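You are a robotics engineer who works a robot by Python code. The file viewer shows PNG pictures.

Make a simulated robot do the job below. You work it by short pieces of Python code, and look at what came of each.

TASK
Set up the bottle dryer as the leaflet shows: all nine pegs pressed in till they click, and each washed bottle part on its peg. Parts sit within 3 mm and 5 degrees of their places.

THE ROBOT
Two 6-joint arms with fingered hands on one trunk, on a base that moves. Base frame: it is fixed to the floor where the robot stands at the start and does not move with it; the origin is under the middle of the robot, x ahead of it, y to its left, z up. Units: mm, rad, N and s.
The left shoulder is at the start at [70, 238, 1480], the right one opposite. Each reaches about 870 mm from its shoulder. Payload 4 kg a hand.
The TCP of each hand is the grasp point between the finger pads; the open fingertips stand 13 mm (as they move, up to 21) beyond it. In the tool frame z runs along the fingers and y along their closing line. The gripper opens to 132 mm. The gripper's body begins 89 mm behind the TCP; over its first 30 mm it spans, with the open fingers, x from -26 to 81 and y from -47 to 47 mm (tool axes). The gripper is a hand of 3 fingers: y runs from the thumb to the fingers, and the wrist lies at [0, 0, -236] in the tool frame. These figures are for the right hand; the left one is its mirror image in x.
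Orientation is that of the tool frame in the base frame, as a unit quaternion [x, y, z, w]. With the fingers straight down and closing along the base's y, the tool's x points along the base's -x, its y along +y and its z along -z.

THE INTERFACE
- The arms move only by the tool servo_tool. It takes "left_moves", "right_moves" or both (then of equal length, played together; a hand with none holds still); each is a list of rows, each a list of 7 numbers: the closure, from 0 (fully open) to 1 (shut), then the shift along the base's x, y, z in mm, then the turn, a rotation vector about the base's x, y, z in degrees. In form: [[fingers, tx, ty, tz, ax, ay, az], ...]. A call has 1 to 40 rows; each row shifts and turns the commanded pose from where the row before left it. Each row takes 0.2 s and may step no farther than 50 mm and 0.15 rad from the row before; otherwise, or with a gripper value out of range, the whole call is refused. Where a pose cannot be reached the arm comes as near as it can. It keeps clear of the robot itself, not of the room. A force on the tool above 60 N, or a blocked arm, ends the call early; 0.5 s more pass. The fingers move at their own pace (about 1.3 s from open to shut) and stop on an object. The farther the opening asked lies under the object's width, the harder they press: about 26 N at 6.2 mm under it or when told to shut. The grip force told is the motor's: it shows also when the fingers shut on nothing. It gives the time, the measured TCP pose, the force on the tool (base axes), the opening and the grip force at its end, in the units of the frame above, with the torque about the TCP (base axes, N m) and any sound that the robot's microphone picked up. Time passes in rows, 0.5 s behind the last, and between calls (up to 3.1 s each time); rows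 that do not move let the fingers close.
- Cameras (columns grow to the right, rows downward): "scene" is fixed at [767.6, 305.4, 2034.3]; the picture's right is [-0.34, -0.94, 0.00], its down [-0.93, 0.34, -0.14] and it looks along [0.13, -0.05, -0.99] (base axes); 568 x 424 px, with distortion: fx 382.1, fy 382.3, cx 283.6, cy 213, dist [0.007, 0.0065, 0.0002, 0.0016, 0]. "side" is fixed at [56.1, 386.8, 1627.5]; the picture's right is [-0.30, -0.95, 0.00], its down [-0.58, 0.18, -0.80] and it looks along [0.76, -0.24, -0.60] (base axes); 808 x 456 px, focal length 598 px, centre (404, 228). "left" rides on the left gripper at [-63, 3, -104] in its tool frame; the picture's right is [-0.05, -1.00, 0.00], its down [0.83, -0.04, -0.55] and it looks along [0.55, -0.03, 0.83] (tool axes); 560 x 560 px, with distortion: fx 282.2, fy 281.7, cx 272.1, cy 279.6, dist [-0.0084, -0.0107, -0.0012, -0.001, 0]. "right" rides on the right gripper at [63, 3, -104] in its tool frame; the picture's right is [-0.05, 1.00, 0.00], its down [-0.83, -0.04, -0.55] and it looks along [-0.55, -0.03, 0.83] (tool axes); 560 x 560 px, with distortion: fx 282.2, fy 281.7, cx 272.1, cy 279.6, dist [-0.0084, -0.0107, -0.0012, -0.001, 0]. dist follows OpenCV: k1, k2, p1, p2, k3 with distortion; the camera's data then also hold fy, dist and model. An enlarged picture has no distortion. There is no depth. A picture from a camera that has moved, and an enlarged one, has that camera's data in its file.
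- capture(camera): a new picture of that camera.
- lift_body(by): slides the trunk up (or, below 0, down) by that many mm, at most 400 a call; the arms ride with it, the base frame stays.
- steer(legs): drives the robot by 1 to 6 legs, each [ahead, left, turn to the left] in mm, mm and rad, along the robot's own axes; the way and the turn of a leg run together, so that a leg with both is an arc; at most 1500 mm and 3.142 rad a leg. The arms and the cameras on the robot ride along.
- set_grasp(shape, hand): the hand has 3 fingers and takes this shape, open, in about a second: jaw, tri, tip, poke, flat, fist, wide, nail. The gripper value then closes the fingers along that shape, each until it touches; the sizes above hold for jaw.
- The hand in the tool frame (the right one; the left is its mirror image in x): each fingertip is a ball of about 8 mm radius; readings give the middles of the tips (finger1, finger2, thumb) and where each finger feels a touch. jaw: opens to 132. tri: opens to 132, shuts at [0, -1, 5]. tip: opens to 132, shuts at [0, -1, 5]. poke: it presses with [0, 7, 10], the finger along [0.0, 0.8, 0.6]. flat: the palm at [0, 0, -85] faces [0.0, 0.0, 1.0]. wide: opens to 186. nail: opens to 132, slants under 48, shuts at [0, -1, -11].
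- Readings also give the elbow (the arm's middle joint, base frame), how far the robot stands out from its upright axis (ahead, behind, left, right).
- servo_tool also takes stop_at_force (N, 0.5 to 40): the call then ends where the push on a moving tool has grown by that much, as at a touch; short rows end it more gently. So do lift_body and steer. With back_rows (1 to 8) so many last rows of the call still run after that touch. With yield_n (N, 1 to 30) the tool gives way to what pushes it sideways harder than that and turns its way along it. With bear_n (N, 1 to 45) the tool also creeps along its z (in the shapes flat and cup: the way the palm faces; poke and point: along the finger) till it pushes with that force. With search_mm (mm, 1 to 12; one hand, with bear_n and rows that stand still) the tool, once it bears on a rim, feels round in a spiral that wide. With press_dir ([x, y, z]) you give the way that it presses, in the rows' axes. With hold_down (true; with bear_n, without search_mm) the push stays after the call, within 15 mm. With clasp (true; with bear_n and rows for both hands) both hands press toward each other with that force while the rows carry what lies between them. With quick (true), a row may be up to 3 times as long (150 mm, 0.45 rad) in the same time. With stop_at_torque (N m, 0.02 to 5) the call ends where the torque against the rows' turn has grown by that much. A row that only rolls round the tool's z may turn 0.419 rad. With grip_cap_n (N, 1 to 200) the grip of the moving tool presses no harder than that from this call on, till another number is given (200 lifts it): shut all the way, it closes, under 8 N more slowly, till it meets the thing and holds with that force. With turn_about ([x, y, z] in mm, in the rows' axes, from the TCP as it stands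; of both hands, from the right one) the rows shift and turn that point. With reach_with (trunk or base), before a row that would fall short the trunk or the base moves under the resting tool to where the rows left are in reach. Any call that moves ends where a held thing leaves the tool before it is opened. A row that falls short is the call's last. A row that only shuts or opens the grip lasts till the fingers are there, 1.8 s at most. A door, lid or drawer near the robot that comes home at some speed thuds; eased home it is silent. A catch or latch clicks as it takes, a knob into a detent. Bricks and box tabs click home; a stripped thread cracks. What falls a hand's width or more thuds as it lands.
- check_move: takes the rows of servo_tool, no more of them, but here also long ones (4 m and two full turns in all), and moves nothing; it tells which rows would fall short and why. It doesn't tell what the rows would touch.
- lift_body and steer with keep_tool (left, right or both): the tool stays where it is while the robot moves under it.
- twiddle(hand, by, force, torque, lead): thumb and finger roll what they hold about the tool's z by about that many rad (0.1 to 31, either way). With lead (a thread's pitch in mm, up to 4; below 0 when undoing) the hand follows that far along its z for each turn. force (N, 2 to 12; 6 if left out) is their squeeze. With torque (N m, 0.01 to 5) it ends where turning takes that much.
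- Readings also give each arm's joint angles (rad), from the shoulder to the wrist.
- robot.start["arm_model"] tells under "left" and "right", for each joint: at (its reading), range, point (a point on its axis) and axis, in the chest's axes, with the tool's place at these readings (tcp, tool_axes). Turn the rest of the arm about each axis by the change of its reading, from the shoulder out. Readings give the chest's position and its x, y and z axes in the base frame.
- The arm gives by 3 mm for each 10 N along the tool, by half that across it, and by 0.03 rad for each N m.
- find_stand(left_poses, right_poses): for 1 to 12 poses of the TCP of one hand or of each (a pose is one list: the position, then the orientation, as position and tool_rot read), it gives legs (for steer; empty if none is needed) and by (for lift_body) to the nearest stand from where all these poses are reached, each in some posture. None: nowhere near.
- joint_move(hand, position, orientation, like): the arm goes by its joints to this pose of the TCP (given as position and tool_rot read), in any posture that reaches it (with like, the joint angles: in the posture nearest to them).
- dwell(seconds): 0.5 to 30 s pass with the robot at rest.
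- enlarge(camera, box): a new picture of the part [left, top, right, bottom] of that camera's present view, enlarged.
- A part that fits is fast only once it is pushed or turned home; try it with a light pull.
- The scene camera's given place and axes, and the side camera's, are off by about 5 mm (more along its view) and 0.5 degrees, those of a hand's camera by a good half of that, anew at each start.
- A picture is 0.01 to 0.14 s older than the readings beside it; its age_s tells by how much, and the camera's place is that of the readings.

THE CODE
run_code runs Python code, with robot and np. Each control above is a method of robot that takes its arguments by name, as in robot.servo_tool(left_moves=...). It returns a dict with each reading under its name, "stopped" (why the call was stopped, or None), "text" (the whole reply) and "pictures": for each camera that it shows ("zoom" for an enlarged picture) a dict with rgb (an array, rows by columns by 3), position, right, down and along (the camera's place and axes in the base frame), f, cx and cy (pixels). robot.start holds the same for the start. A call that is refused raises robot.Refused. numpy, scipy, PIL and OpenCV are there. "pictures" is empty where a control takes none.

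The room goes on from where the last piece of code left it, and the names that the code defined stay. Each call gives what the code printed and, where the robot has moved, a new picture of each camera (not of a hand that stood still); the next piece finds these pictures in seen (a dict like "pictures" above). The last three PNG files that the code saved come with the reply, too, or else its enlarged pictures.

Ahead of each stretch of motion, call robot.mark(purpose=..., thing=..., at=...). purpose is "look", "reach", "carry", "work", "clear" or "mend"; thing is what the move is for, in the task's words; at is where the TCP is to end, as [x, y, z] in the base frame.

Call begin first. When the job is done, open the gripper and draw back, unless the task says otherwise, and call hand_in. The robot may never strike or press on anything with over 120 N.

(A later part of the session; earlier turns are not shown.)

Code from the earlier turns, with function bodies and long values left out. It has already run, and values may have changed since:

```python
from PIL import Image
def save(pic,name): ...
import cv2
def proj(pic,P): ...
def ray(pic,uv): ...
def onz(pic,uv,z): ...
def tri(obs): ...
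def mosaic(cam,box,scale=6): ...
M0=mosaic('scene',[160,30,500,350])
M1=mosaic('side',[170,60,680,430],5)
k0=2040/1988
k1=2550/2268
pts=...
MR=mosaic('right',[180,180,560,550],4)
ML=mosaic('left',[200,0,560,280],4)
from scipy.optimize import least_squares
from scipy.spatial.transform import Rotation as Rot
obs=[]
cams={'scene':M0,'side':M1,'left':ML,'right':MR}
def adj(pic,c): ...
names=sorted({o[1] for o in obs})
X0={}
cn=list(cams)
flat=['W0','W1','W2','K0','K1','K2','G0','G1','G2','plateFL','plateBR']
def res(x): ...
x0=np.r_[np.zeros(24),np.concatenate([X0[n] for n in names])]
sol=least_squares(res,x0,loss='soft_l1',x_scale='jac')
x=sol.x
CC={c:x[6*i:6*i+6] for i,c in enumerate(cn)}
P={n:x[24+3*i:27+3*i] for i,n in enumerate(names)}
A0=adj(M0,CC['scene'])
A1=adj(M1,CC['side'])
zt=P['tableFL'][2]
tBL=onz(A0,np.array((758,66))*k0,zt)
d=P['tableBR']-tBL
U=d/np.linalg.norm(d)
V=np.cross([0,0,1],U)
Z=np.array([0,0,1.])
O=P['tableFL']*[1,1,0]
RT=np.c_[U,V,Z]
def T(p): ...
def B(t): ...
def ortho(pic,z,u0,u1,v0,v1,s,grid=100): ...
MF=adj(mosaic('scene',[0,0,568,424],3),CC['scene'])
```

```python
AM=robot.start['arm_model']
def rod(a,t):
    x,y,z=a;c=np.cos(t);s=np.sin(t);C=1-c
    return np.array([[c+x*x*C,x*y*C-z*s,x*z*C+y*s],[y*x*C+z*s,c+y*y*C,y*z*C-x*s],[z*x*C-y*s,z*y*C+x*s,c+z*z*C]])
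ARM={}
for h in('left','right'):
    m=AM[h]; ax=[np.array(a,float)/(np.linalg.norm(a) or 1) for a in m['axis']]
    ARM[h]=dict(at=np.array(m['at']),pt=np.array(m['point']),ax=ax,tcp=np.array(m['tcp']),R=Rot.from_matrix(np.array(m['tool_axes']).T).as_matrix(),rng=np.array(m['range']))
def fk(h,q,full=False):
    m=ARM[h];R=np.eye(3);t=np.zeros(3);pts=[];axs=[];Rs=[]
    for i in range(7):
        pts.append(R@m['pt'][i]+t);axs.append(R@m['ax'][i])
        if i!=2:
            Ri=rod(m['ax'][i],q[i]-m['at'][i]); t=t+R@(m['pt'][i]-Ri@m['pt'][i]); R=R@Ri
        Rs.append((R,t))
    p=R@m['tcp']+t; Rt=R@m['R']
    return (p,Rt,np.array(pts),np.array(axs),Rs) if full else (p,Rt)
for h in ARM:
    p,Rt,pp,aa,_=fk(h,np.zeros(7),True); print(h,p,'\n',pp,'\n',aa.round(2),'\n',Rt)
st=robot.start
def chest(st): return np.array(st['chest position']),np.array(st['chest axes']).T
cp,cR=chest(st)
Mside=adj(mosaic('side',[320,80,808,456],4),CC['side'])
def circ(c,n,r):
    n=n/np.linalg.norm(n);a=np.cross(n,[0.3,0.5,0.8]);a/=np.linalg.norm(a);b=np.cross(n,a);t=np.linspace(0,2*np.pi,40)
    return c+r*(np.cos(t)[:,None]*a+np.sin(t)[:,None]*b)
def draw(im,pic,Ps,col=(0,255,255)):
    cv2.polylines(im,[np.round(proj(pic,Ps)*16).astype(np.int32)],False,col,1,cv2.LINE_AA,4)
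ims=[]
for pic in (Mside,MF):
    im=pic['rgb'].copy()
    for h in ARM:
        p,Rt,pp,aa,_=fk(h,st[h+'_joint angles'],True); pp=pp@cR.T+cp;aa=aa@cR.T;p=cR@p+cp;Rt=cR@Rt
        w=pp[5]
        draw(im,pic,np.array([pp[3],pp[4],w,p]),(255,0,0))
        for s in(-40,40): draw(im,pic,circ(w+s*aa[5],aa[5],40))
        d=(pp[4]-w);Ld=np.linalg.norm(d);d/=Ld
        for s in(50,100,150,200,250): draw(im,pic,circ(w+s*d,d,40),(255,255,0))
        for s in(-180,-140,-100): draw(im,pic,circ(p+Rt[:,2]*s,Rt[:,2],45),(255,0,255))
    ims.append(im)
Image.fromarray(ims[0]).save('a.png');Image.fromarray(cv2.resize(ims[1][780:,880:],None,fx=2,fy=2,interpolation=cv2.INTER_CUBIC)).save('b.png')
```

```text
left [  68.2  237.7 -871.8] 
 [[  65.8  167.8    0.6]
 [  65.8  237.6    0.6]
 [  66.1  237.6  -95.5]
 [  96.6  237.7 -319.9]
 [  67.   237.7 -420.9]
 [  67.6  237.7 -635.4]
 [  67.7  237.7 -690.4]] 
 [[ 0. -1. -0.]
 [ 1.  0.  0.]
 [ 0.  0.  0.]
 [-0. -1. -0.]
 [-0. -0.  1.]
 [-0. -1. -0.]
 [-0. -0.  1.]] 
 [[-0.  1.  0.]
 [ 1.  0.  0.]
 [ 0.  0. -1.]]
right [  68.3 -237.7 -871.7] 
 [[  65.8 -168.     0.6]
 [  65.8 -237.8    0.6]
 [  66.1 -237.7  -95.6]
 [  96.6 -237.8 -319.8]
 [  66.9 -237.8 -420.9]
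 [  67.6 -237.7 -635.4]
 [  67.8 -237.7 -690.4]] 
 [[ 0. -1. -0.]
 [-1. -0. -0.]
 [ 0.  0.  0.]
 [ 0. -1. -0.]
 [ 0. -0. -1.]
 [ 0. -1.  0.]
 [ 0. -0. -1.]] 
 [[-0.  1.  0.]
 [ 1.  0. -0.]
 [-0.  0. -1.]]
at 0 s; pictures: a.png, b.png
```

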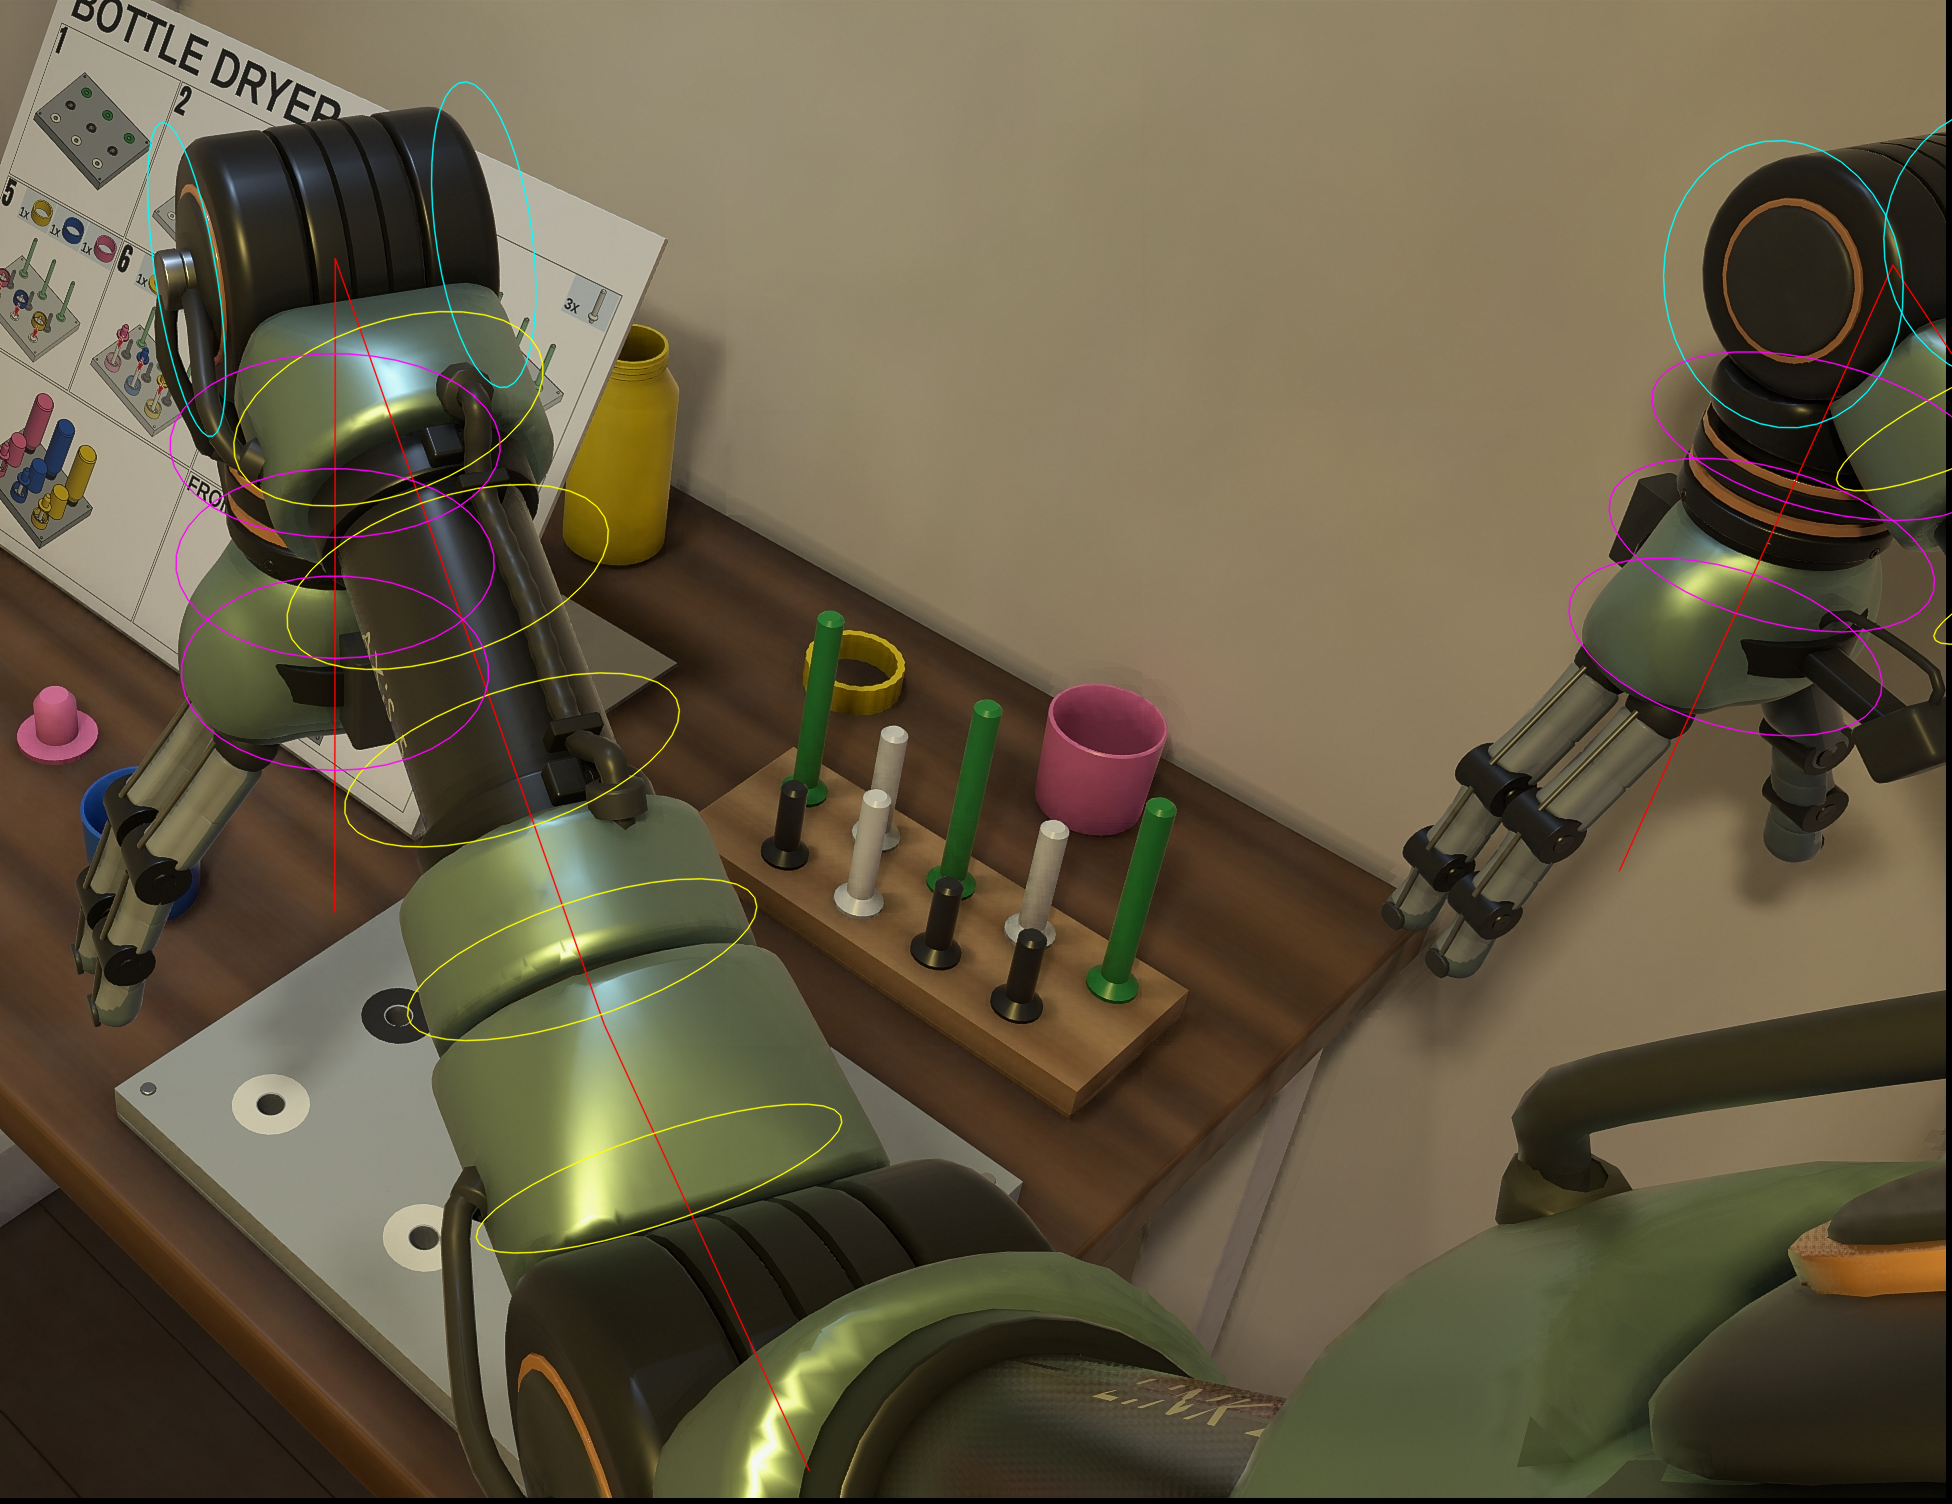

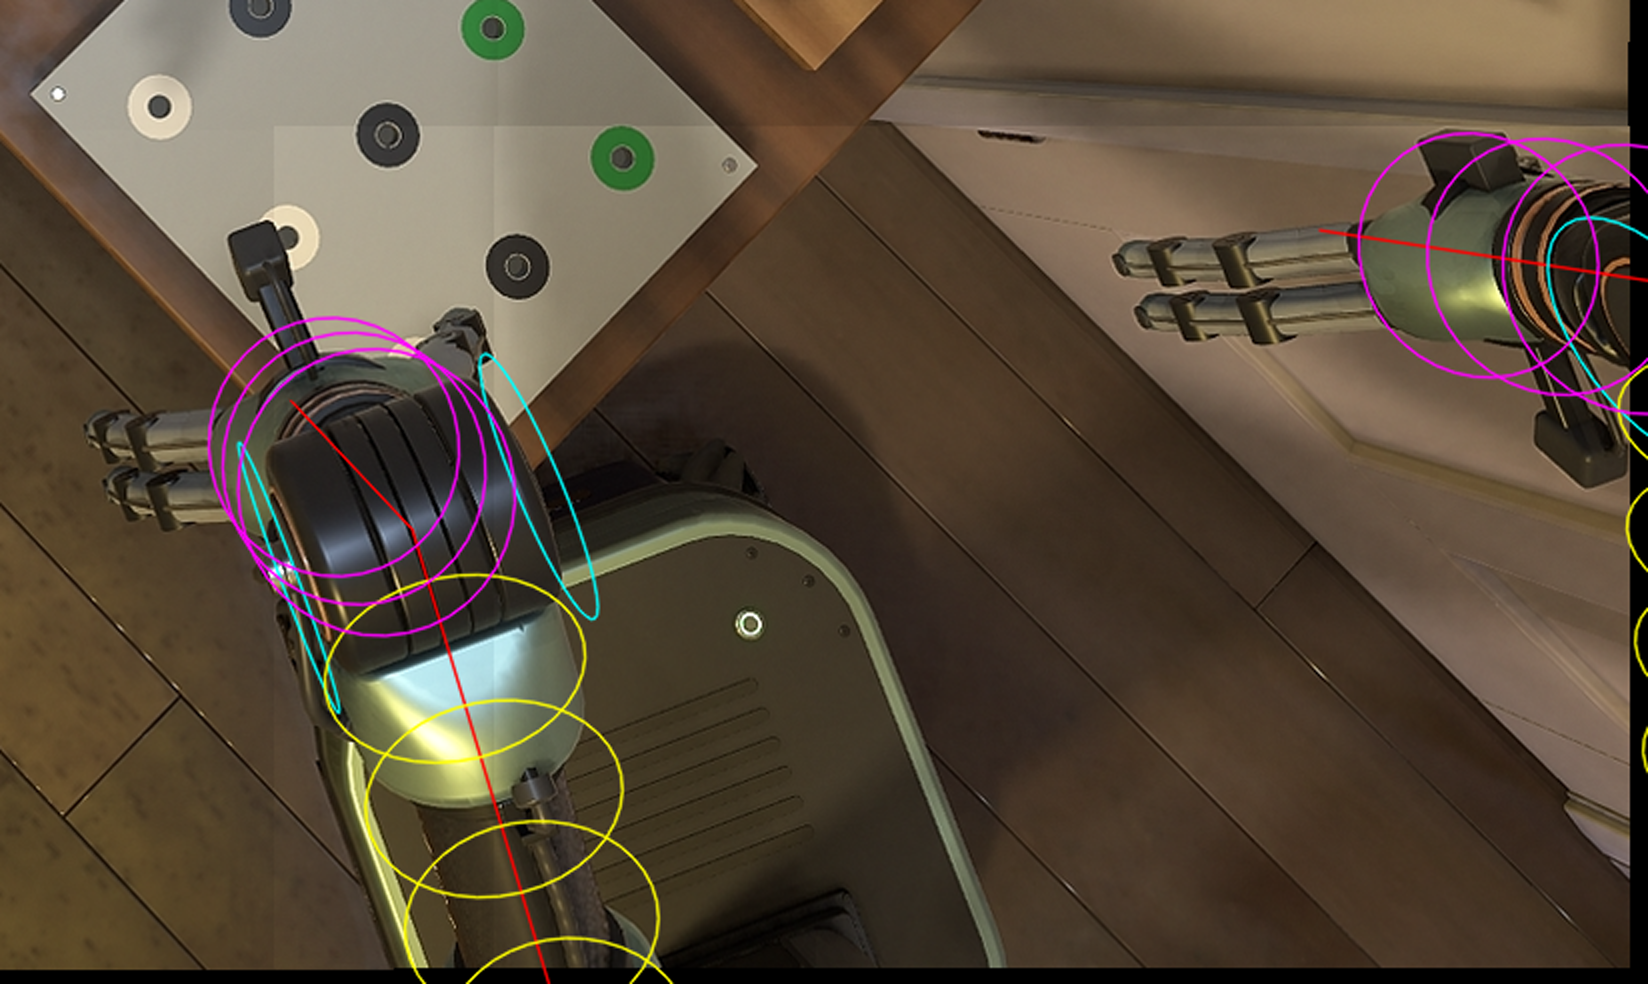

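```python
def Ry(t): c,s=np.cos(t),np.sin(t); return np.array([[c,0,s],[0,1,0],[-s,0,c]])
def Rx(t): c,s=np.cos(t),np.sin(t); return np.array([[1,0,0],[0,c,-s],[0,s,c]])
def Rz(t): c,s=np.cos(t),np.sin(t); return np.array([[c,-s,0],[s,c,0],[0,0,1]])
R00=np.array([[0,1,0],[1,0,0],[0,0,-1.]])
E_=np.array([30.8,0,-320.5]);F_=np.array([-29,0,-315.5]);LW=236.4
SG={'left':1,'right':-1}
RNG=ARM['left']['rng']
def fk2(h,q):
    s=SG[h];S=np.array([65.8,237.7*s,.6])
    R1=Ry(-q[0])@Rx(s*q[1]);E=S+R1@E_;R2=R1@Ry(-q[3]);W=E+R2@F_;R3=R2@Rz(s*q[4]);R4=R3@Ry(-q[5]);R=R4@Rz(s*q[6])@R00
    return dict(S=S,E=E,W=W,R1=R1,R2=R2,R3=R3,R4=R4,R=R,p=W+R[:,2]*LW)
def ik(h,p,R,lim=0.0):
    s=SG[h];S=np.array([65.8,237.7*s,.6]);w=p-R[:,2]*LW-S;d=np.linalg.norm(w)
    a,b=np.linalg.norm(E_),np.linalg.norm(F_)
    c=(d*d-a*a-b*b)/(2*a*b)
    if abs(c)>1: return []
    q3=np.arccos(c)+np.arctan2(30.8,320.5)+np.arctan2(29,315.5)
    w0=E_+Ry(-q3)@F_
    sn=s*w[1]/(-w0[2])
    if abs(sn)>1: return []
    out=[]
    for q1 in(np.arcsin(sn),np.pi-np.arcsin(sn)):
        w1=Rx(s*q1)@w0
        q0=np.arctan2(w[0],-w[2])-np.arctan2(w1[0],-w1[2]); q0=(q0+2.2)%(2*np.pi)-2.2
        M=(Ry(-q0)@Rx(s*q1)@Ry(-q3)).T@R@R00.T
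        b5=np.arccos(np.clip(M[2,2],-1,1))
        for sg in(1,-1):
            al=np.arctan2(sg*M[1,2],sg*M[0,2]);ga=np.arctan2(sg*M[2,1],-sg*M[2,0])
            q=np.array([q0,q1,0,q3,s*al,-sg*b5,s*ga])
            if jm(q)>=lim: out.append(q)
    return out
def jm(q):
    m=np.minimum(q-RNG[:,0],RNG[:,1]-q); m[2]=9; return m.min()
# everything below in the table frame (u,v,z). stand=(u,v,heading left of +v in deg,chest z)
def chestT(sd):
    R=Rz(np.radians(90+sd[2])); return np.array([sd[0],sd[1],sd[3]])+R@[4,0,0],R
def down(yaw,tilt=0,tdir=0):
    # tool y (thumb->fingers) at angle yaw from +u; wrist leaned by tilt toward tdir
    y=np.array([np.cos(np.radians(yaw)),np.sin(np.radians(yaw)),0]);z=np.array([0,0,-1.]);R=np.c_[np.cross(y,z),y,z]
    if tilt: R=rod(np.array([-np.sin(np.radians(tdir)),np.cos(np.radians(tdir)),0]),np.radians(tilt))@R
    return R
def handpts(h,gap):
    s=-SG[h];g=gap/2+8;o=gap/132;L=[]
    chain=np.array([[30,-88,11],[33+29*o,-40,12],[g+7*(1-o),-16,11],[g,5,8.5]])
    ch=np.array([chain[i]+(chain[i+1]-chain[i])*t for i in range(3) for t in(0,.33,.66)]+[chain[3]])
    for x_,sy in((12,1),(-12,1),(0,-1)):
        L+=[[x_,sy*y,z,r] for y,z,r in ch]
    L+=[[0,y,z,28] for y in(-20,0,20) for z in(-100,-115)]+[[0,0,-140,36],[0,0,-170,34],[0,0,-200,30]]
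    L+=[[s*40,3,-112,10],[s*65,-6,-108,17],[s*65,12,-108,17],[-s*28,0,-120,17]]
    return np.array(L,float)
def armpts(h,q,sd,gap):
    f=fk2(h,q);cp,cR=chestT(sd) if len(sd)==4 else sd
    L=[];ax=f['R3'][:,1];fz=f['R2'][:,2];ea=f['R1'][:,1]
    L+=[np.r_[f['W']+ax*t,37] for t in(-12,0,12)]
    L+=[np.r_[f['W']+ax*t+rod(ax,k*np.pi/3)@fz*22,14] for t in(-27,27) for k in range(6)]
    L+=[np.r_[f['W']+fz*t,r] for t,r in((45,39),(70,39),(95,36),(120,33),(145,33),(170,36),(195,42),(220,44),(260,46))]
    L+=[np.r_[f['E']+ea*t,50] for t in(-15,15)]
    L+=[np.r_[f['S']+(f['E']-f['S'])*t,r] for t,r in((0,68),(.25,58),(.5,50),(.75,50))]
    hp=handpts(h,gap);hp[:,:3]=hp[:,:3]@f['R'].T+f['p']
    L=np.vstack([hp,L]);L[:,:3]=L[:,:3]@cR.T+cp
    return L
ZT=848.
LF=[np.array([111.7,225.3,852.]),np.array([532.9,233.6,852.]),np.array([109.1,375.6,1115.7])]
le1=LF[1]-LF[0];lw=np.linalg.norm(le1);le1/=lw;le2=LF[2]-LF[0];le2-=le1*(le2@le1);lh=np.linalg.norm(le2);le2/=lh;len_=np.cross(le1,le2)
WU,WV=-18,566
def dleaf(p):
    d=p-LF[0];a=d@le1;b=d@le2;n=d@len_
    return np.sqrt(np.maximum(0,np.maximum(-a,a-lw))**2+np.maximum(0,np.maximum(-b,b-lh))**2+np.maximum(0,np.abs(n+1.5)-1.5)**2)
OBJ={'pbottle':(75,93.6,28,976),'bbottle':(247,491.7,28,976),'ybottle':(432,485,28,976),'ycap':(218,72.5,27,901),'bcap':(473,120,27,901),'pcap':(731.7,493.3,27,901),
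'pring':(51,476,25,866),'bring':(308.7,60.5,25,866),'yring':(599.4,480.5,25,866),'pteat':(359.5,155,20,878),'yteat':(52,350,20,878),'bteat':(339.5,494,20,878)}
for n in('g0','g1','g2','w0','w1','w2','k0','k1','k2'):
    t=T(P[n+'top']);OBJ[n]=(t[0],t[1],6,t[2])
def clear(L,skip=(),detail=False):
    p=L[:,:3];r=L[:,3];D={}
    D['leaf']=dleaf(p)-r;D['lwall']=p[:,0]-WU-r;D['bwall']=WV-p[:,1]-r
    D['table']=(np.sqrt(np.maximum(0,p[:,0]-880)**2+np.maximum(0,-p[:,1])**2+np.maximum(0,p[:,2]-868)**2)-r)[30:]
    for n,(u,v,rr,zt) in OBJ.items():
        if n in skip: continue
        D[n]=np.hypot(np.maximum(0,np.hypot(p[:,0]-u,p[:,1]-v)-rr),np.maximum(0,p[:,2]-zt))-r
    if detail: return sorted([(round(float(d.min()),1),n,int(d.argmin())) for n,d in D.items()])[:detail]
    return min(d.min() for d in D.values())
def ikT(h,p,R,sd,lim=0.0):
    cp,cR=chestT(sd) if len(sd)==4 else sd
    return ik(h,cR.T@(np.array(p,float)-cp),cR.T@R,lim)
def poseT(st,h): return T(st[h+'_position']),RT.T@Rot.from_quat(st[h+'_tool_rot']).as_matrix()
def chT(st): return T(st['chest position']),RT.T@np.array(st['chest axes']).T
np.set_printoptions(precision=2)
for h in SG: print(ikT(h,*poseT(st,h),chT(st)),st[h+'_joint angles'])
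r=robot.enlarge(camera='right',box=[340,360,440,460]); a=r['pictures']['zoom']['rgb']
r=robot.enlarge(camera='right',box=[180,60,560,320]); b=r['pictures']['zoom']['rgb']
g=lambda a:(255*(a/255)**.6).astype(np.uint8)
Image.fromarray(g(a)).save('a.png');Image.fromarray(g(b)).save('b.png')
Image.fromarray(g(robot.enlarge(camera='left',box=[200,180,480,520])['pictures']['zoom']['rgb'])).save('c.png')
```

```text
[array([ 0.6 , -0.04,  0.  ,  1.34, -0.03, -1.94,  1.58])] [0.592, -0.038, 0.0, 1.368, -0.035, -1.958, 1.58]
[array([ 0.31, -0.08,  0.  ,  1.7 , -0.09, -2.  , -1.58])] [0.302, -0.086, 0.0, 1.716, -0.091, -2.014, -1.585]
at 0 s; pictures: a.png, b.png, c.png
```

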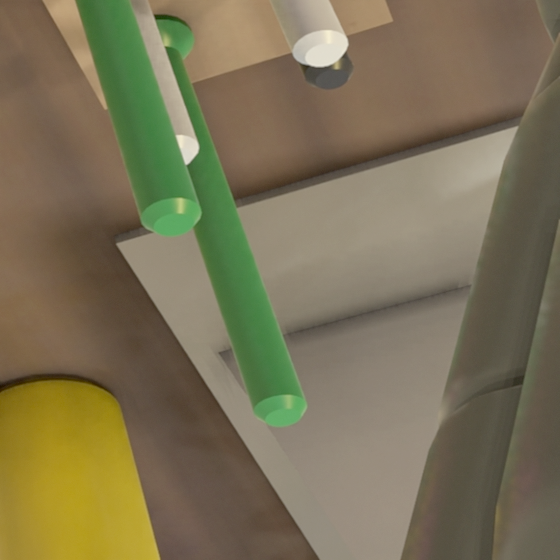

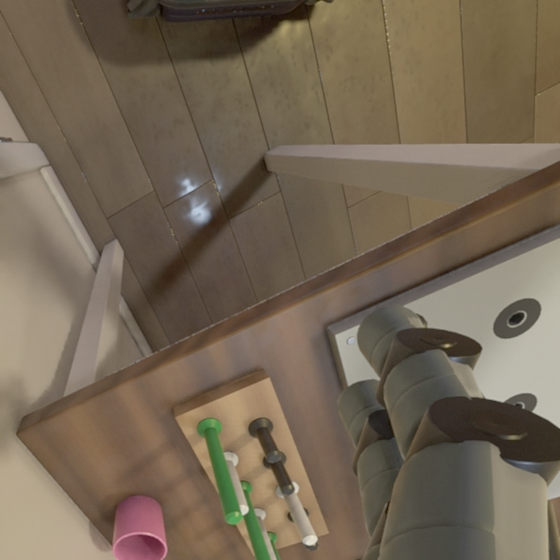

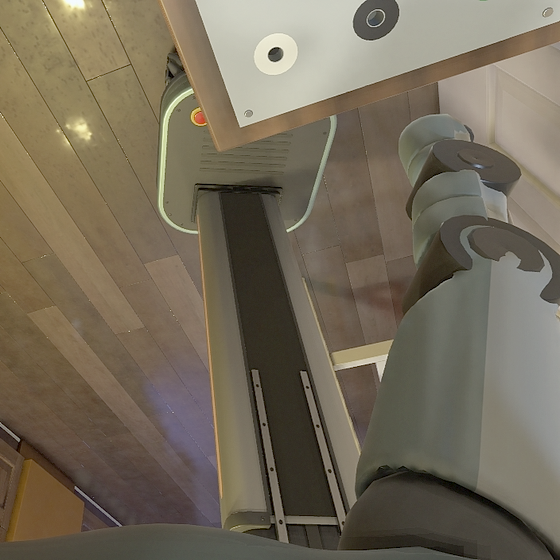

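```python
zl=robot.enlarge(camera='left',box=[200,180,480,520])['pictures']['zoom']
zr=robot.enlarge(camera='right',box=[180,60,560,320])['pictures']['zoom']
zr2=adj(robot.enlarge(camera='right',box=[340,360,440,460])['pictures']['zoom'],CC['right'])
print('col corner',tri([(zl,(283,189)),(MF,(880+850/2,780+890/2))]))
for z in(200,250,300):
    print(z,'col',onz(zl,(196,186),z),onz(zl,(283,189),z),'base l/r',onz(zl,(158,200),z),onz(zl,(336,130),z),'front',onz(MF,(880+640/2,780+545/2),z))
print('wheel',onz(MF,(880+725/2,780+443/2),80),onz(zl,(170,50),80),onz(zr,(150,17),50),onz(zr,(240,20),80))
print('legs',T(onz(zr,(268,160),0)),T(onz(zr,(113,243),0)),T(onz(A1,np.array((385,1640))*k1,300)))
print('foot',T(onz(zr2,(117,241),851)),T(onz(zr2,(220,352),851)))
o,d=ray(zr2,(470,287));o=T(o);d=d@RT;u_=T(onz(zr2,(220,352),851))[0];print(o+d*(u_-o[0])/d[0])
for uv in[(222,515),(360,520)]:
    o,d=ray(zl,uv);print([o+d*(x_-o[0])/d[0] for x_ in(-50,-100)])
print('wall skirting',T(onz(zr,(150,352),0)),T(onz(zr,(128,355),90)))
# wall corner line in two cameras
o1,d1=ray(A0,np.array((738,30))*k0);o2,d2=ray(A1,np.array((862,40))*k1)
tt=np.linalg.solve(np.c_[d1[:2],-d2[:2]],(o2-o1)[:2]);print('corner',T(o1+d1*tt[0]))
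```

```text
col corner (array([ -53.58, -115.72,  252.84]), [0.022674262879625706, 0.022674262879543113])
200 col [-95.15 105.12 200.  ] [ -93.05 -135.09  200.  ] base l/r [-149.54  207.03  200.  ] [  99.24 -231.86  200.  ] front [209.23 -72.03 200.  ]
250 col [-57.71 111.3  250.  ] [ -55.71 -116.74  250.  ] base l/r [-109.34  208.06  250.  ] [ 126.84 -208.61  250.  ] front [224.37 -61.74 250.  ]
300 col [-20.27 117.48 300.  ] [-18.38 -98.39 300.  ] base l/r [-69.15 209.08 300.  ] [ 154.44 -185.36  300.  ] front [239.5  -51.45 300.  ]
wheel [ 224.77 -193.31   80.  ] [242.17 194.89  80.  ] [ 215.41 -157.49   50.  ] [234.58  17.5   80.  ]
legs [852.92  56.84   0.  ] [863.17 486.74   0.  ] [201.58 -22.57 300.  ]
foot [527.19 425.14 851.  ] [442.3  413.64 851.  ]
[442.3  324.59 850.68]
[array([-50.  , 118.61, 960.12]), array([-100.  ,  110.79,  943.75])]
[array([-50.  , -59.98, 962.52]), array([-100.  ,  -80.67,  946.33])]
wall skirting [525.96 540.14   0.  ] [586.72 586.45  90.  ]
corner [ -3.95 536.26 892.13]
at 0 s; pictures: 107_zoom.png, 108_zoom.png, 109_zoom.png
```

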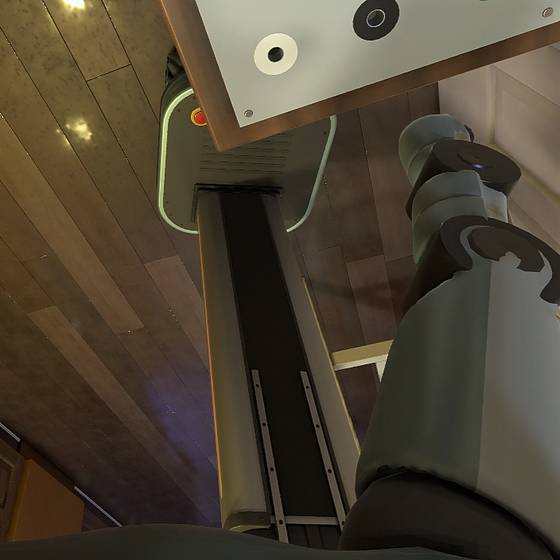

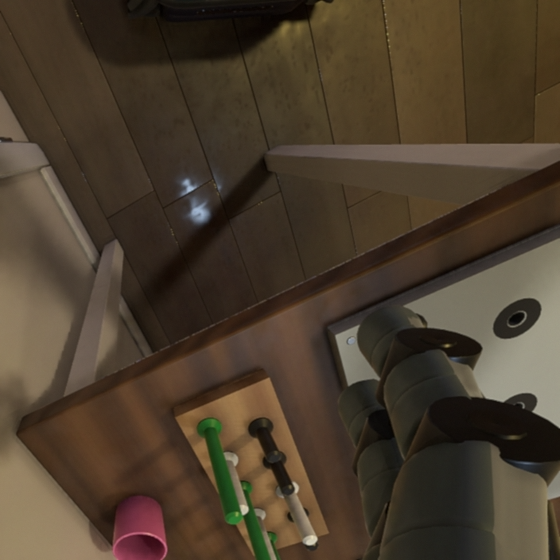

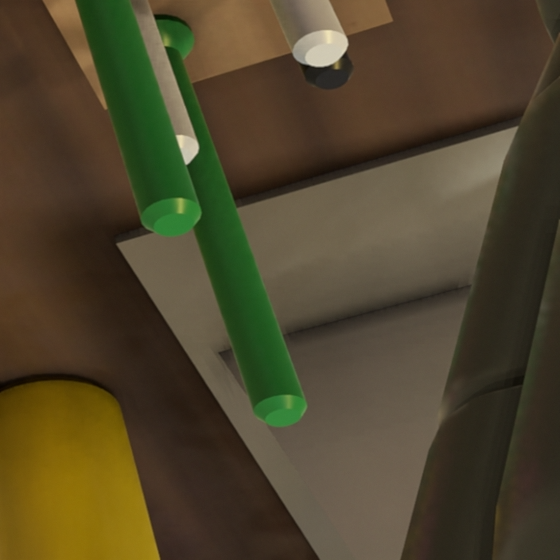

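```python
from scipy.optimize import differential_evolution
def rectpts(x0,x1,y0,y1,n=12):
    t=np.linspace(0,1,n)
    return np.vstack([np.c_[x0+(x1-x0)*t,0*t+y0],np.c_[x0+(x1-x0)*t,0*t+y1],np.c_[0*t+x0,y0+(y1-y0)*t],np.c_[0*t+x1,y0+(y1-y0)*t]])
BP=rectpts(-235,245,-215,215);CP=rectpts(-235,-55,-120,120)
def baseclear(sd,detail=False):
    R=Rz(np.radians(90+sd[2]))[:2,:2];b=BP@R.T+sd[:2];c=CP@R.T+sd[:2]
    def drect(p,u0,u1,v0,v1):
        dx=np.maximum(u0-p[:,0],p[:,0]-u1);dy=np.maximum(v0-p[:,1],p[:,1]-v1)
        return (np.hypot(np.maximum(dx,0),np.maximum(dy,0))+np.minimum(0,np.maximum(dx,dy))).min()
    def dpt(pt):
        l=(np.array(pt)-sd[:2])@R;return drect(l[None],-235,245,-215,215)
    D=dict(bin=dpt((150,-355))-128,pedal=min(dpt((325,-310)),dpt((325,-405))),leg1=dpt((845,45))-32,leg0=dpt((35,45))-32,col=drect(c,0,880,0,550),wall=min(b[:,0].min()+8,555-b[:,1].max()))
    return D if detail else min(D.values())
def evalg(h,sd,p,R,gap,skip,ups=(0,),lim=0.03):
    best=-300
    for q in ikT(h,p,R,sd,lim):
        if q[1]>1.57: continue
        c=clear(armpts(h,q,sd,gap),skip)
        if c<=best: continue
        for up in ups[1:]:
            qs=ikT(h,np.array(p)+up,R,sd,lim)
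            if not qs: c=-200;break
            q2=min(qs,key=lambda a:np.abs(a-q).sum())
            c=min(c,clear(armpts(h,q2,sd,gap),skip))
        best=max(best,c)
    return best
GR={'pring':(863,66),'yteat':(868,40),'bteat':(868,40),'bbottle':(962,56),'ybottle':(962,56)}
import time
for n,(z,gap) in GR.items():
  for h in(['left'] if n in('pring','yteat') else ['left','right']):
    t0=time.time()
    def f(x):
        sd=np.r_[x[:3],1490];bc=baseclear(sd)
        R=down(x[3],np.hypot(x[4],x[5]),np.degrees(np.arctan2(x[5],x[4])))
        return -min(evalg(h,sd,[*OBJ[n][:2],z],R,gap,(n,)),bc-10)+0.1*np.hypot(x[4],x[5])
    r=differential_evolution(f,[(300,1100),(-300,100),(-60,80),(-180,180),(-15,15),(-15,15)],popsize=12,maxiter=60,seed=1,polish=False,tol=1e-3)
    x=r.x;sd=np.r_[x[:3],1490];R=down(x[3],np.hypot(x[4],x[5]),np.degrees(np.arctan2(x[5],x[4])))
    print(n,h,-r.fun,x,[(q,clear(armpts(h,q,sd,gap),(n,),3)) for q in ikT(h,[*OBJ[n][:2],z],R,sd)][:1],round(baseclear(sd)),time.time()-t0)
```

```text
pring left 31.94386094270552 [477.87 -76.43 -39.27  55.56   2.97  -0.32] [(array([-0.51,  0.97,  0.  ,  0.97,  1.33, -0.81, -0.56]), [(32.2, 'lwall', 23), (32.3, 'bwall', 3), (32.7, 'leaf', 59)])] 43 15.928552150726318
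yteat left 22.323199893614696 [574.06 -47.6   26.95 108.43   0.03  -7.61] [(array([ 0.65,  0.1 ,  0.  ,  0.51,  0.17, -1.05, -0.28]), [(23.1, 'leaf', 36), (23.1, 'lwall', 55), (60.6, 'pring', 17)])] 36 11.717604875564575
bteat left 19.39882031152732 [ 550.5  -104.78  -58.91  -52.37    2.39   -9.59] [(array([-0.92,  1.05,  0.  ,  1.41,  0.95, -0.52, -1.45]), [(20.4, 'bbottle', 40), (20.4, 'leaf', 58), (20.5, 'ybottle', 3)])] 30 16.134410858154297
bteat right 17.157614030489853 [ 593.12 -114.4    50.25  139.79    2.26   -1.62] [(array([ 0.77,  0.11,  0.  ,  0.3 ,  0.1 , -1.02, -0.12]), [(17.4, 'ybottle', 31), (17.5, 'bbottle', 41), (19.9, 'leaf', 60)])] 37 8.849519729614258
bbottle left 43.68914529652875 [ 622.76 -205.59  -48.53  -27.27  -14.9    -6.25] [(array([-0.33,  1.12,  0.  ,  0.45,  2.02, -1.05, -2.6 ]), [(45.3, 'leaf', 41), (45.4, 'bwall', 23), (86.6, 'bteat', 9)])] 55 14.626115322113037
bbottle right 42.941411408205504 [ 568.92 -130.24   52.08 -152.02   14.94   -5.68] [(array([ 0.55,  0.14,  0.  ,  0.96,  0.23, -1.25, -1.25]), [(44.5, 'leaf', 41), (44.6, 'bwall', 23), (76.8, 'bteat', 29)])] 61 9.814010381698608
ybottle left 42.44780497443712 [ 691.48 -250.42  -33.41  -35.88  -14.75   -2.41] [(array([ 0.6 ,  0.76,  0.  ,  0.4 ,  0.92, -1.24, -2.44]), [(43.9, 'bwall', 23), (44.1, 'leaf', 41), (77.8, 'bteat', 29)])] 54 15.164555311203003
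ybottle right 41.66263352150891 [ 614.99 -180.97   30.03 -144.3    14.98   -1.34] [(array([ 0.94, -0.02,  0.  ,  0.27,  0.23, -1.07, -1.75]), [(43.2, 'bwall', 49), (43.3, 'leaf', 41), (88.3, 'bteat', 19)])] 65 11.59046459197998
at 0 s; pictures: none, as the robot has not moved
```

```python
HOLE={n:T(P[n]) for n in('G0','G1','G2','K0','K1','K2','W0','W1','W2')}
gs=np.array([(u,v,a) for u in range(400,1001,20) for v in range(-440,21,20) for a in range(-75,76,5)],float)
ok=np.array([baseclear(np.r_[g,1480])>25 for g in gs]);gs=gs[ok];print(len(gs))
def reachv(h,p,cz,gs=gs):
    s=SG[h];a=np.radians(90+gs[:,2]);d=np.array(p[:2])-gs[:,:2]
    w=np.c_[d[:,0]*np.cos(a)+d[:,1]*np.sin(a)-70,-d[:,0]*np.sin(a)+d[:,1]*np.cos(a)-237.7*s,np.full(len(a),p[2]+LW-cz)]
    D=np.linalg.norm(w,axis=1);A,Bb=np.linalg.norm(E_),np.linalg.norm(F_)
    c=(D*D-A*A-Bb*Bb)/(2*A*Bb);q3=np.arccos(np.clip(c,-1,1))+.1875
    w0x=E_[0]+np.cos(q3)*F_[0]-np.sin(q3)*F_[2];w0z=E_[2]+np.sin(q3)*F_[0]+np.cos(q3)*F_[2]
    sn=s*w[:,1]/(-w0z);q1=np.arcsin(np.clip(sn,-1,1))
    q0=np.arctan2(w[:,0],-w[:,2])-np.arctan2(w0x,-w0z*np.cos(q1))
    fz=np.cos(q3)*np.cos(q1)*np.cos(q0)-np.sin(q3)*np.sin(q0)
    q5=np.arccos(fz)
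    m=np.min([(632-D)/200,q1+.401,1.35-q1,q0+1.15,2.513-q3,2.007-q5,q5-.25],axis=0)
    return np.where(np.abs(sn)<1,m,-1)
TG={}
for n in('g0','g1','g2'): TG[n]=(*OBJ[n][:2],(945,1030))
for n in('k0','k1','k2'): TG[n]=(*OBJ[n][:2],(895,950))
for n in('w0','w1','w2'): TG[n]=(*OBJ[n][:2],(912,1030))
for i in'012':
    TG['G'+i]=(*HOLE['G'+i][:2],(945,1030));TG['K'+i]=(*HOLE['K'+i][:2],(895,1000));TG['W'+i]=(*HOLE['W'+i][:2],(880,1000))
    TG['B'+i]=(*HOLE['G'+i][:2],(975,1100))
for c in'pby':
    TG[c+'ring']=(*OBJ[c+'ring'][:2],(863,960));TG[c+'teat']=(*OBJ[c+'teat'][:2],(868,960));TG[c+'cap']=(*OBJ[c+'cap'][:2],(888,1000));TG[c+'bottle']=(*OBJ[c+'bottle'][:2],(962,1050))
def cover(h,cz,gs=gs): return {n:np.min([reachv(h,(u,v,z),cz,gs) for z in zs],axis=0) for n,(u,v,zs) in TG.items()}
for h in SG:
  for cz in(1490,1440):
    C=cover(h,cz);cnt=np.sum([C[n]>.04 for n in TG],axis=0)
    for i in np.argsort(-cnt)[:6]: print(h,cz,gs[i],cnt[i],[n for n in TG if C[n][i]<=.04])
```

```text
6689
left 1490 [ 760. -320.  -40.] 19 ['B0', 'B2', 'pring', 'pteat', 'pcap', 'pbottle', 'bring', 'bteat', 'bcap', 'bbottle', 'yring', 'yteat', 'ycap', 'ybottle']
left 1490 [ 740. -300.  -40.] 19 ['B0', 'B2', 'pring', 'pteat', 'pcap', 'pbottle', 'bring', 'bteat', 'bcap', 'bbottle', 'yring', 'yteat', 'ycap', 'ybottle']
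left 1490 [ 780. -300.  -35.] 19 ['B0', 'B2', 'pring', 'pteat', 'pcap', 'pbottle', 'bring', 'bteat', 'bcap', 'bbottle', 'yring', 'yteat', 'ycap', 'ybottle']
left 1490 [ 800. -300.  -35.] 19 ['B0', 'B2', 'pring', 'pteat', 'pcap', 'pbottle', 'bring', 'bteat', 'bcap', 'bbottle', 'yring', 'yteat', 'ycap', 'ybottle']
left 1490 [ 800. -300.  -30.] 19 ['B1', 'B2', 'pring', 'pteat', 'pcap', 'pbottle', 'bring', 'bteat', 'bcap', 'bbottle', 'yring', 'yteat', 'ycap', 'ybottle']
left 1490 [ 680. -260.  -40.] 19 ['B1', 'W2', 'B2', 'pring', 'pteat', 'pcap', 'pbottle', 'bring', 'bteat', 'bcap', 'bbottle', 'yring', 'yteat', 'ycap']
left 1440 [ 900. -340.  -30.] 15 ['G0', 'K0', 'W0', 'B0', 'W1', 'B2', 'pring', 'pteat', 'pcap', 'pbottle', 'bring', 'bteat', 'bcap', 'bbottle', 'yring', 'yteat', 'ycap', 'ybottle']
left 1440 [ 900. -300.  -20.] 14 ['W0', 'G1', 'B1', 'G2', 'K2', 'W2', 'B2', 'pring', 'pteat', 'pcap', 'pbottle', 'bring', 'bteat', 'bcap', 'bbottle', 'yring', 'yteat', 'ycap', 'ybottle']
left 1440 [ 700. -360.  -55.] 14 ['G0', 'K0', 'W0', 'B0', 'G1', 'K1', 'B1', 'pring', 'pteat', 'pcap', 'pbottle', 'bring', 'bteat', 'bcap', 'bbottle', 'yring', 'yteat', 'ycap', 'ybottle']
left 1440 [ 700. -360.  -50.] 14 ['G0', 'K0', 'W0', 'B0', 'B1', 'W2', 'B2', 'pring', 'pteat', 'pcap', 'pbottle', 'bring', 'bteat', 'bcap', 'bbottle', 'yring', 'yteat', 'ycap', 'ybottle']
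left 1440 [ 720. -320.  -40.] 14 ['B0', 'W1', 'B1', 'G2', 'K2', 'W2', 'B2', 'pring', 'pteat', 'pcap', 'pbottle', 'bring', 'bteat', 'bcap', 'bbottle', 'yring', 'yteat', 'ycap', 'ybottle']
left 1440 [ 860. -320.  -25.] 14 ['W0', 'B0', 'B1', 'G2', 'K2', 'W2', 'B2', 'pring', 'pteat', 'pcap', 'pbottle', 'bring', 'bteat', 'bcap', 'bbottle', 'yring', 'yteat', 'ycap', 'ybottle']
right 1490 [ 720. -320.   45.] 20 ['B0', 'B2', 'pring', 'pteat', 'pcap', 'pbottle', 'bring', 'bteat', 'bbottle', 'yring', 'yteat', 'ycap', 'ybottle']
right 1490 [ 720. -300.   45.] 20 ['B0', 'B2', 'pring', 'pteat', 'pcap', 'pbottle', 'bring', 'bteat', 'bbottle', 'yring', 'yteat', 'ycap', 'ybottle']
right 1490 [ 860. -280.   60.] 20 ['B0', 'B2', 'pring', 'pteat', 'pcap', 'pbottle', 'bring', 'bteat', 'bbottle', 'yring', 'yteat', 'ycap', 'ybottle']
right 1490 [ 780. -320.   50.] 20 ['B0', 'B2', 'pring', 'pteat', 'pcap', 'pbottle', 'bring', 'bteat', 'bbottle', 'yring', 'yteat', 'ycap', 'ybottle']
right 1490 [ 820. -280.   55.] 20 ['B0', 'B2', 'pring', 'pteat', 'pcap', 'pbottle', 'bring', 'bteat', 'bbottle', 'yring', 'yteat', 'ycap', 'ybottle']
right 1490 [ 860. -300.   55.] 20 ['B0', 'B1', 'pring', 'pteat', 'pcap', 'pbottle', 'bring', 'bteat', 'bbottle', 'yring', 'yteat', 'ycap', 'ybottle']
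right 1440 [ 900. -340.   65.] 16 ['W0', 'B0', 'W1', 'G2', 'K2', 'B2', 'pring', 'pteat', 'pcap', 'pbottle', 'bring', 'bteat', 'bbottle', 'yring', 'yteat', 'ycap', 'ybottle']
right 1440 [ 840. -340.   60.] 16 ['K0', 'W0', 'B0', 'G2', 'K2', 'B2', 'pring', 'pteat', 'pcap', 'pbottle', 'bring', 'bteat', 'bbottle', 'yring', 'yteat', 'ycap', 'ybottle']
right 1440 [ 840. -360.   60.] 16 ['W0', 'B0', 'G2', 'K2', 'W2', 'B2', 'pring', 'pteat', 'pcap', 'pbottle', 'bring', 'bteat', 'bbottle', 'yring', 'yteat', 'ycap', 'ybottle']
right 1440 [ 880. -340.   65.] 16 ['g2', 'W0', 'B0', 'G2', 'K2', 'B2', 'pring', 'pteat', 'pcap', 'pbottle', 'bring', 'bteat', 'bbottle', 'yring', 'yteat', 'ycap', 'ybottle']
right 1440 [ 920. -340.   65.] 16 ['g0', 'W0', 'B0', 'W1', 'G2', 'B2', 'pring', 'pteat', 'pcap', 'pbottle', 'bring', 'bteat', 'bbottle', 'yring', 'yteat', 'ycap', 'ybottle']
right 1440 [ 940. -320.   65.] 16 ['W0', 'B0', 'W1', 'B1', 'B2', 'pring', 'pteat', 'pcap', 'pbottle', 'bring', 'bteat', 'bcap', 'bbottle', 'yring', 'yteat', 'ycap', 'ybottle']
at 0 s; pictures: none, as the robot has not moved
```

```python
TG={}
for n in('g0','g1','g2'): TG[n]=(*OBJ[n][:2],(945,985))
for n in('k0','k1','k2'): TG[n]=(*OBJ[n][:2],(895,940))
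for n in('w0','w1','w2'): TG[n]=(*OBJ[n][:2],(912,950))
for i in'012':
    TG['G'+i]=(*HOLE['G'+i][:2],(945,985));TG['K'+i]=(*HOLE['K'+i][:2],(895,965));TG['W'+i]=(*HOLE['W'+i][:2],(880,965))
    TG['B'+i]=(*HOLE['G'+i][:2],(970,1050))
for c in'pby':
    TG[c+'ring']=(*OBJ[c+'ring'][:2],(863,900));TG[c+'teat']=(*OBJ[c+'teat'][:2],(868,910));TG[c+'cap']=(*OBJ[c+'cap'][:2],(888,930));TG[c+'bottle']=(*OBJ[c+'bottle'][:2],(962,1000))
CZ=1488
FE={h:{n:m>.05 for n,m in cover(h,CZ).items()} for h in SG}
opts={'pring':[(60,0,0),(90,0,0),(60,4,0)],'yteat':[(90,0,0),(105,7,-90),(90,7,-90),(-90,7,-90)],'bteat':[(y,t,-90) for y in(-52,140,-130,50) for t in(0,8)],'bbottle':[(0,0,0),(180,0,0)],'ybottle':[(0,0,0),(180,0,0)]}
need={'pring':22,'yteat':16,'bteat':13,'bbottle':25,'ybottle':25}
CL={}
t0=time.time()
for n in opts:
    for h in SG:
        cl=np.full(len(gs),-99.)
        idx=np.where(reachv(h,(*TG[n][:2],TG[n][2][0]),CZ)>-.1)[0]
        for i in idx:
            sd=np.r_[gs[i],CZ]
            for o in opts[n]:
                c=evalg(h,sd,[*OBJ[n][:2],GR[n][0]],down(*o),GR[n][1],(n,),lim=.05)
                cl[i]=max(cl[i],c)
                if -200<c<-25: break
        CL[h,n]=cl;FE[h][n]=cl>need[n];print(n,h,len(idx),FE[h][n].sum(),cl.max().round(1),round(time.time()-t0))
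for h in SG: FE[h]['pegs']=np.all([FE[h][n] for n in'g0 g1 g2 k0 k1 k2 w0 w1 w2 G0 G1 G2 K0 K1 K2 W0 W1 W2'.split()],axis=0); print(h,FE[h]['pegs'].sum())
```

```text
pring left 155 18 30.9 2
pring right 0 0 -99.0 2
yteat left 325 219 23.4 7
yteat right 0 0 -99.0 7
bteat left 333 59 15.7 17
bteat right 135 0 12.5 20
bbottle left 304 266 29.3 23
bbottle right 125 93 26.5 23
ybottle left 438 333 35.5 27
ybottle right 522 434 35.6 32
left 45
right 108
at 0 s; pictures: none, as the robot has not moved
```

```python
def step(state,mask):
    cost,paths=state;a=np.where(np.isfinite(cost))[0];b=np.where(mask)[0]
    nc=np.full(len(gs),np.inf);npth={}
    if len(a)==0 or len(b)==0: return nc,npth
    d=np.linalg.norm(gs[a][:,None,:2]-gs[b][None,:,:2],axis=2)/400+np.abs(gs[a][:,None,2]-gs[b][None,:,2])/60
    d=d+(d>0)*1.0+cost[a][:,None];j=d.argmin(0);nc[b]=d.min(0)
    return nc,{bb:paths[a[jj]] for bb,jj in zip(b,j)}
def tag(state,label): return state[0],{i:p+[(label,tuple(gs[i]))] for i,p in state[1].items()}
def merge(s1,s2):
    if s1 is None: return s2
    c=np.minimum(s1[0],s2[0]);return c,{i:(s1[1][i] if s1[0][i]<=s2[0][i] else s2[1][i]) for i in np.where(np.isfinite(c))[0]}
other={'left':'right','right':'left'}
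state=None
for h in SG:
    c=np.where(FE[h]['pegs'],np.linalg.norm(gs[:,:2]-[1337,-25],axis=1)/400+np.abs(gs[:,2]-65)/60,np.inf)
    state=merge(state,(c,{i:[(h+' pegs',tuple(gs[i]))] for i in np.where(np.isfinite(c))[0]}))
col={'p':'0','b':'1','y':'2'}
for kind,row in(('ring','W'),('teat','W'),('cap','K'),('bottle','B')):
    SS={frozenset():state}
    for k in range(3):
        NS={}
        for done,s in SS.items():
            for c in set('pby')-done:
                for h in SG:
                    h2=h if kind in('ring','teat') else other[h]
                    s2=tag(step(tag(step(s,FE[h][c+kind]),h+' '+c+kind),FE[h2][row+col[c]]),h2+' '+row+col[c])
                    NS[done|{c}]=merge(NS.get(done|{c}),s2)
        SS=NS
    state=SS[frozenset('pby')]
i=state[0].argmin();print(state[0][i])
for l,g in state[1][i]: print(l,np.array(g))
```

```text
16.62920558138961
right pegs [ 860. -280.   65.]
right bring [ 720. -220.   65.]
right W1 [ 720. -220.   65.]
right yring [ 720. -220.   65.]
right W2 [480. -80. -35.]
left pring [480. -80. -35.]
left W0 [ 660. -260.  -35.]
left pteat [ 660. -260.  -35.]
left W0 [ 660. -260.  -35.]
left yteat [ 600. -180.  -35.]
left W2 [ 600. -200.  -70.]
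left bteat [ 600. -200.  -70.]
left W1 [ 600. -200.  -70.]
left pcap [ 600. -200.  -70.]
right K0 [ 580. -380.    5.]
left bcap [ 600. -380.    5.]
right K1 [ 600. -380.    5.]
left ycap [ 600. -380.    5.]
right K2 [ 600. -380.    5.]
left pbottle [ 600. -380.    5.]
right B0 [ 600. -380.    5.]
left bbottle [460.   0. -10.]
right B1 [460.   0. -10.]
left ybottle [460.   0. -10.]
right B2 [460.   0. -10.]
at 0 s; pictures: none, as the robot has not moved
```

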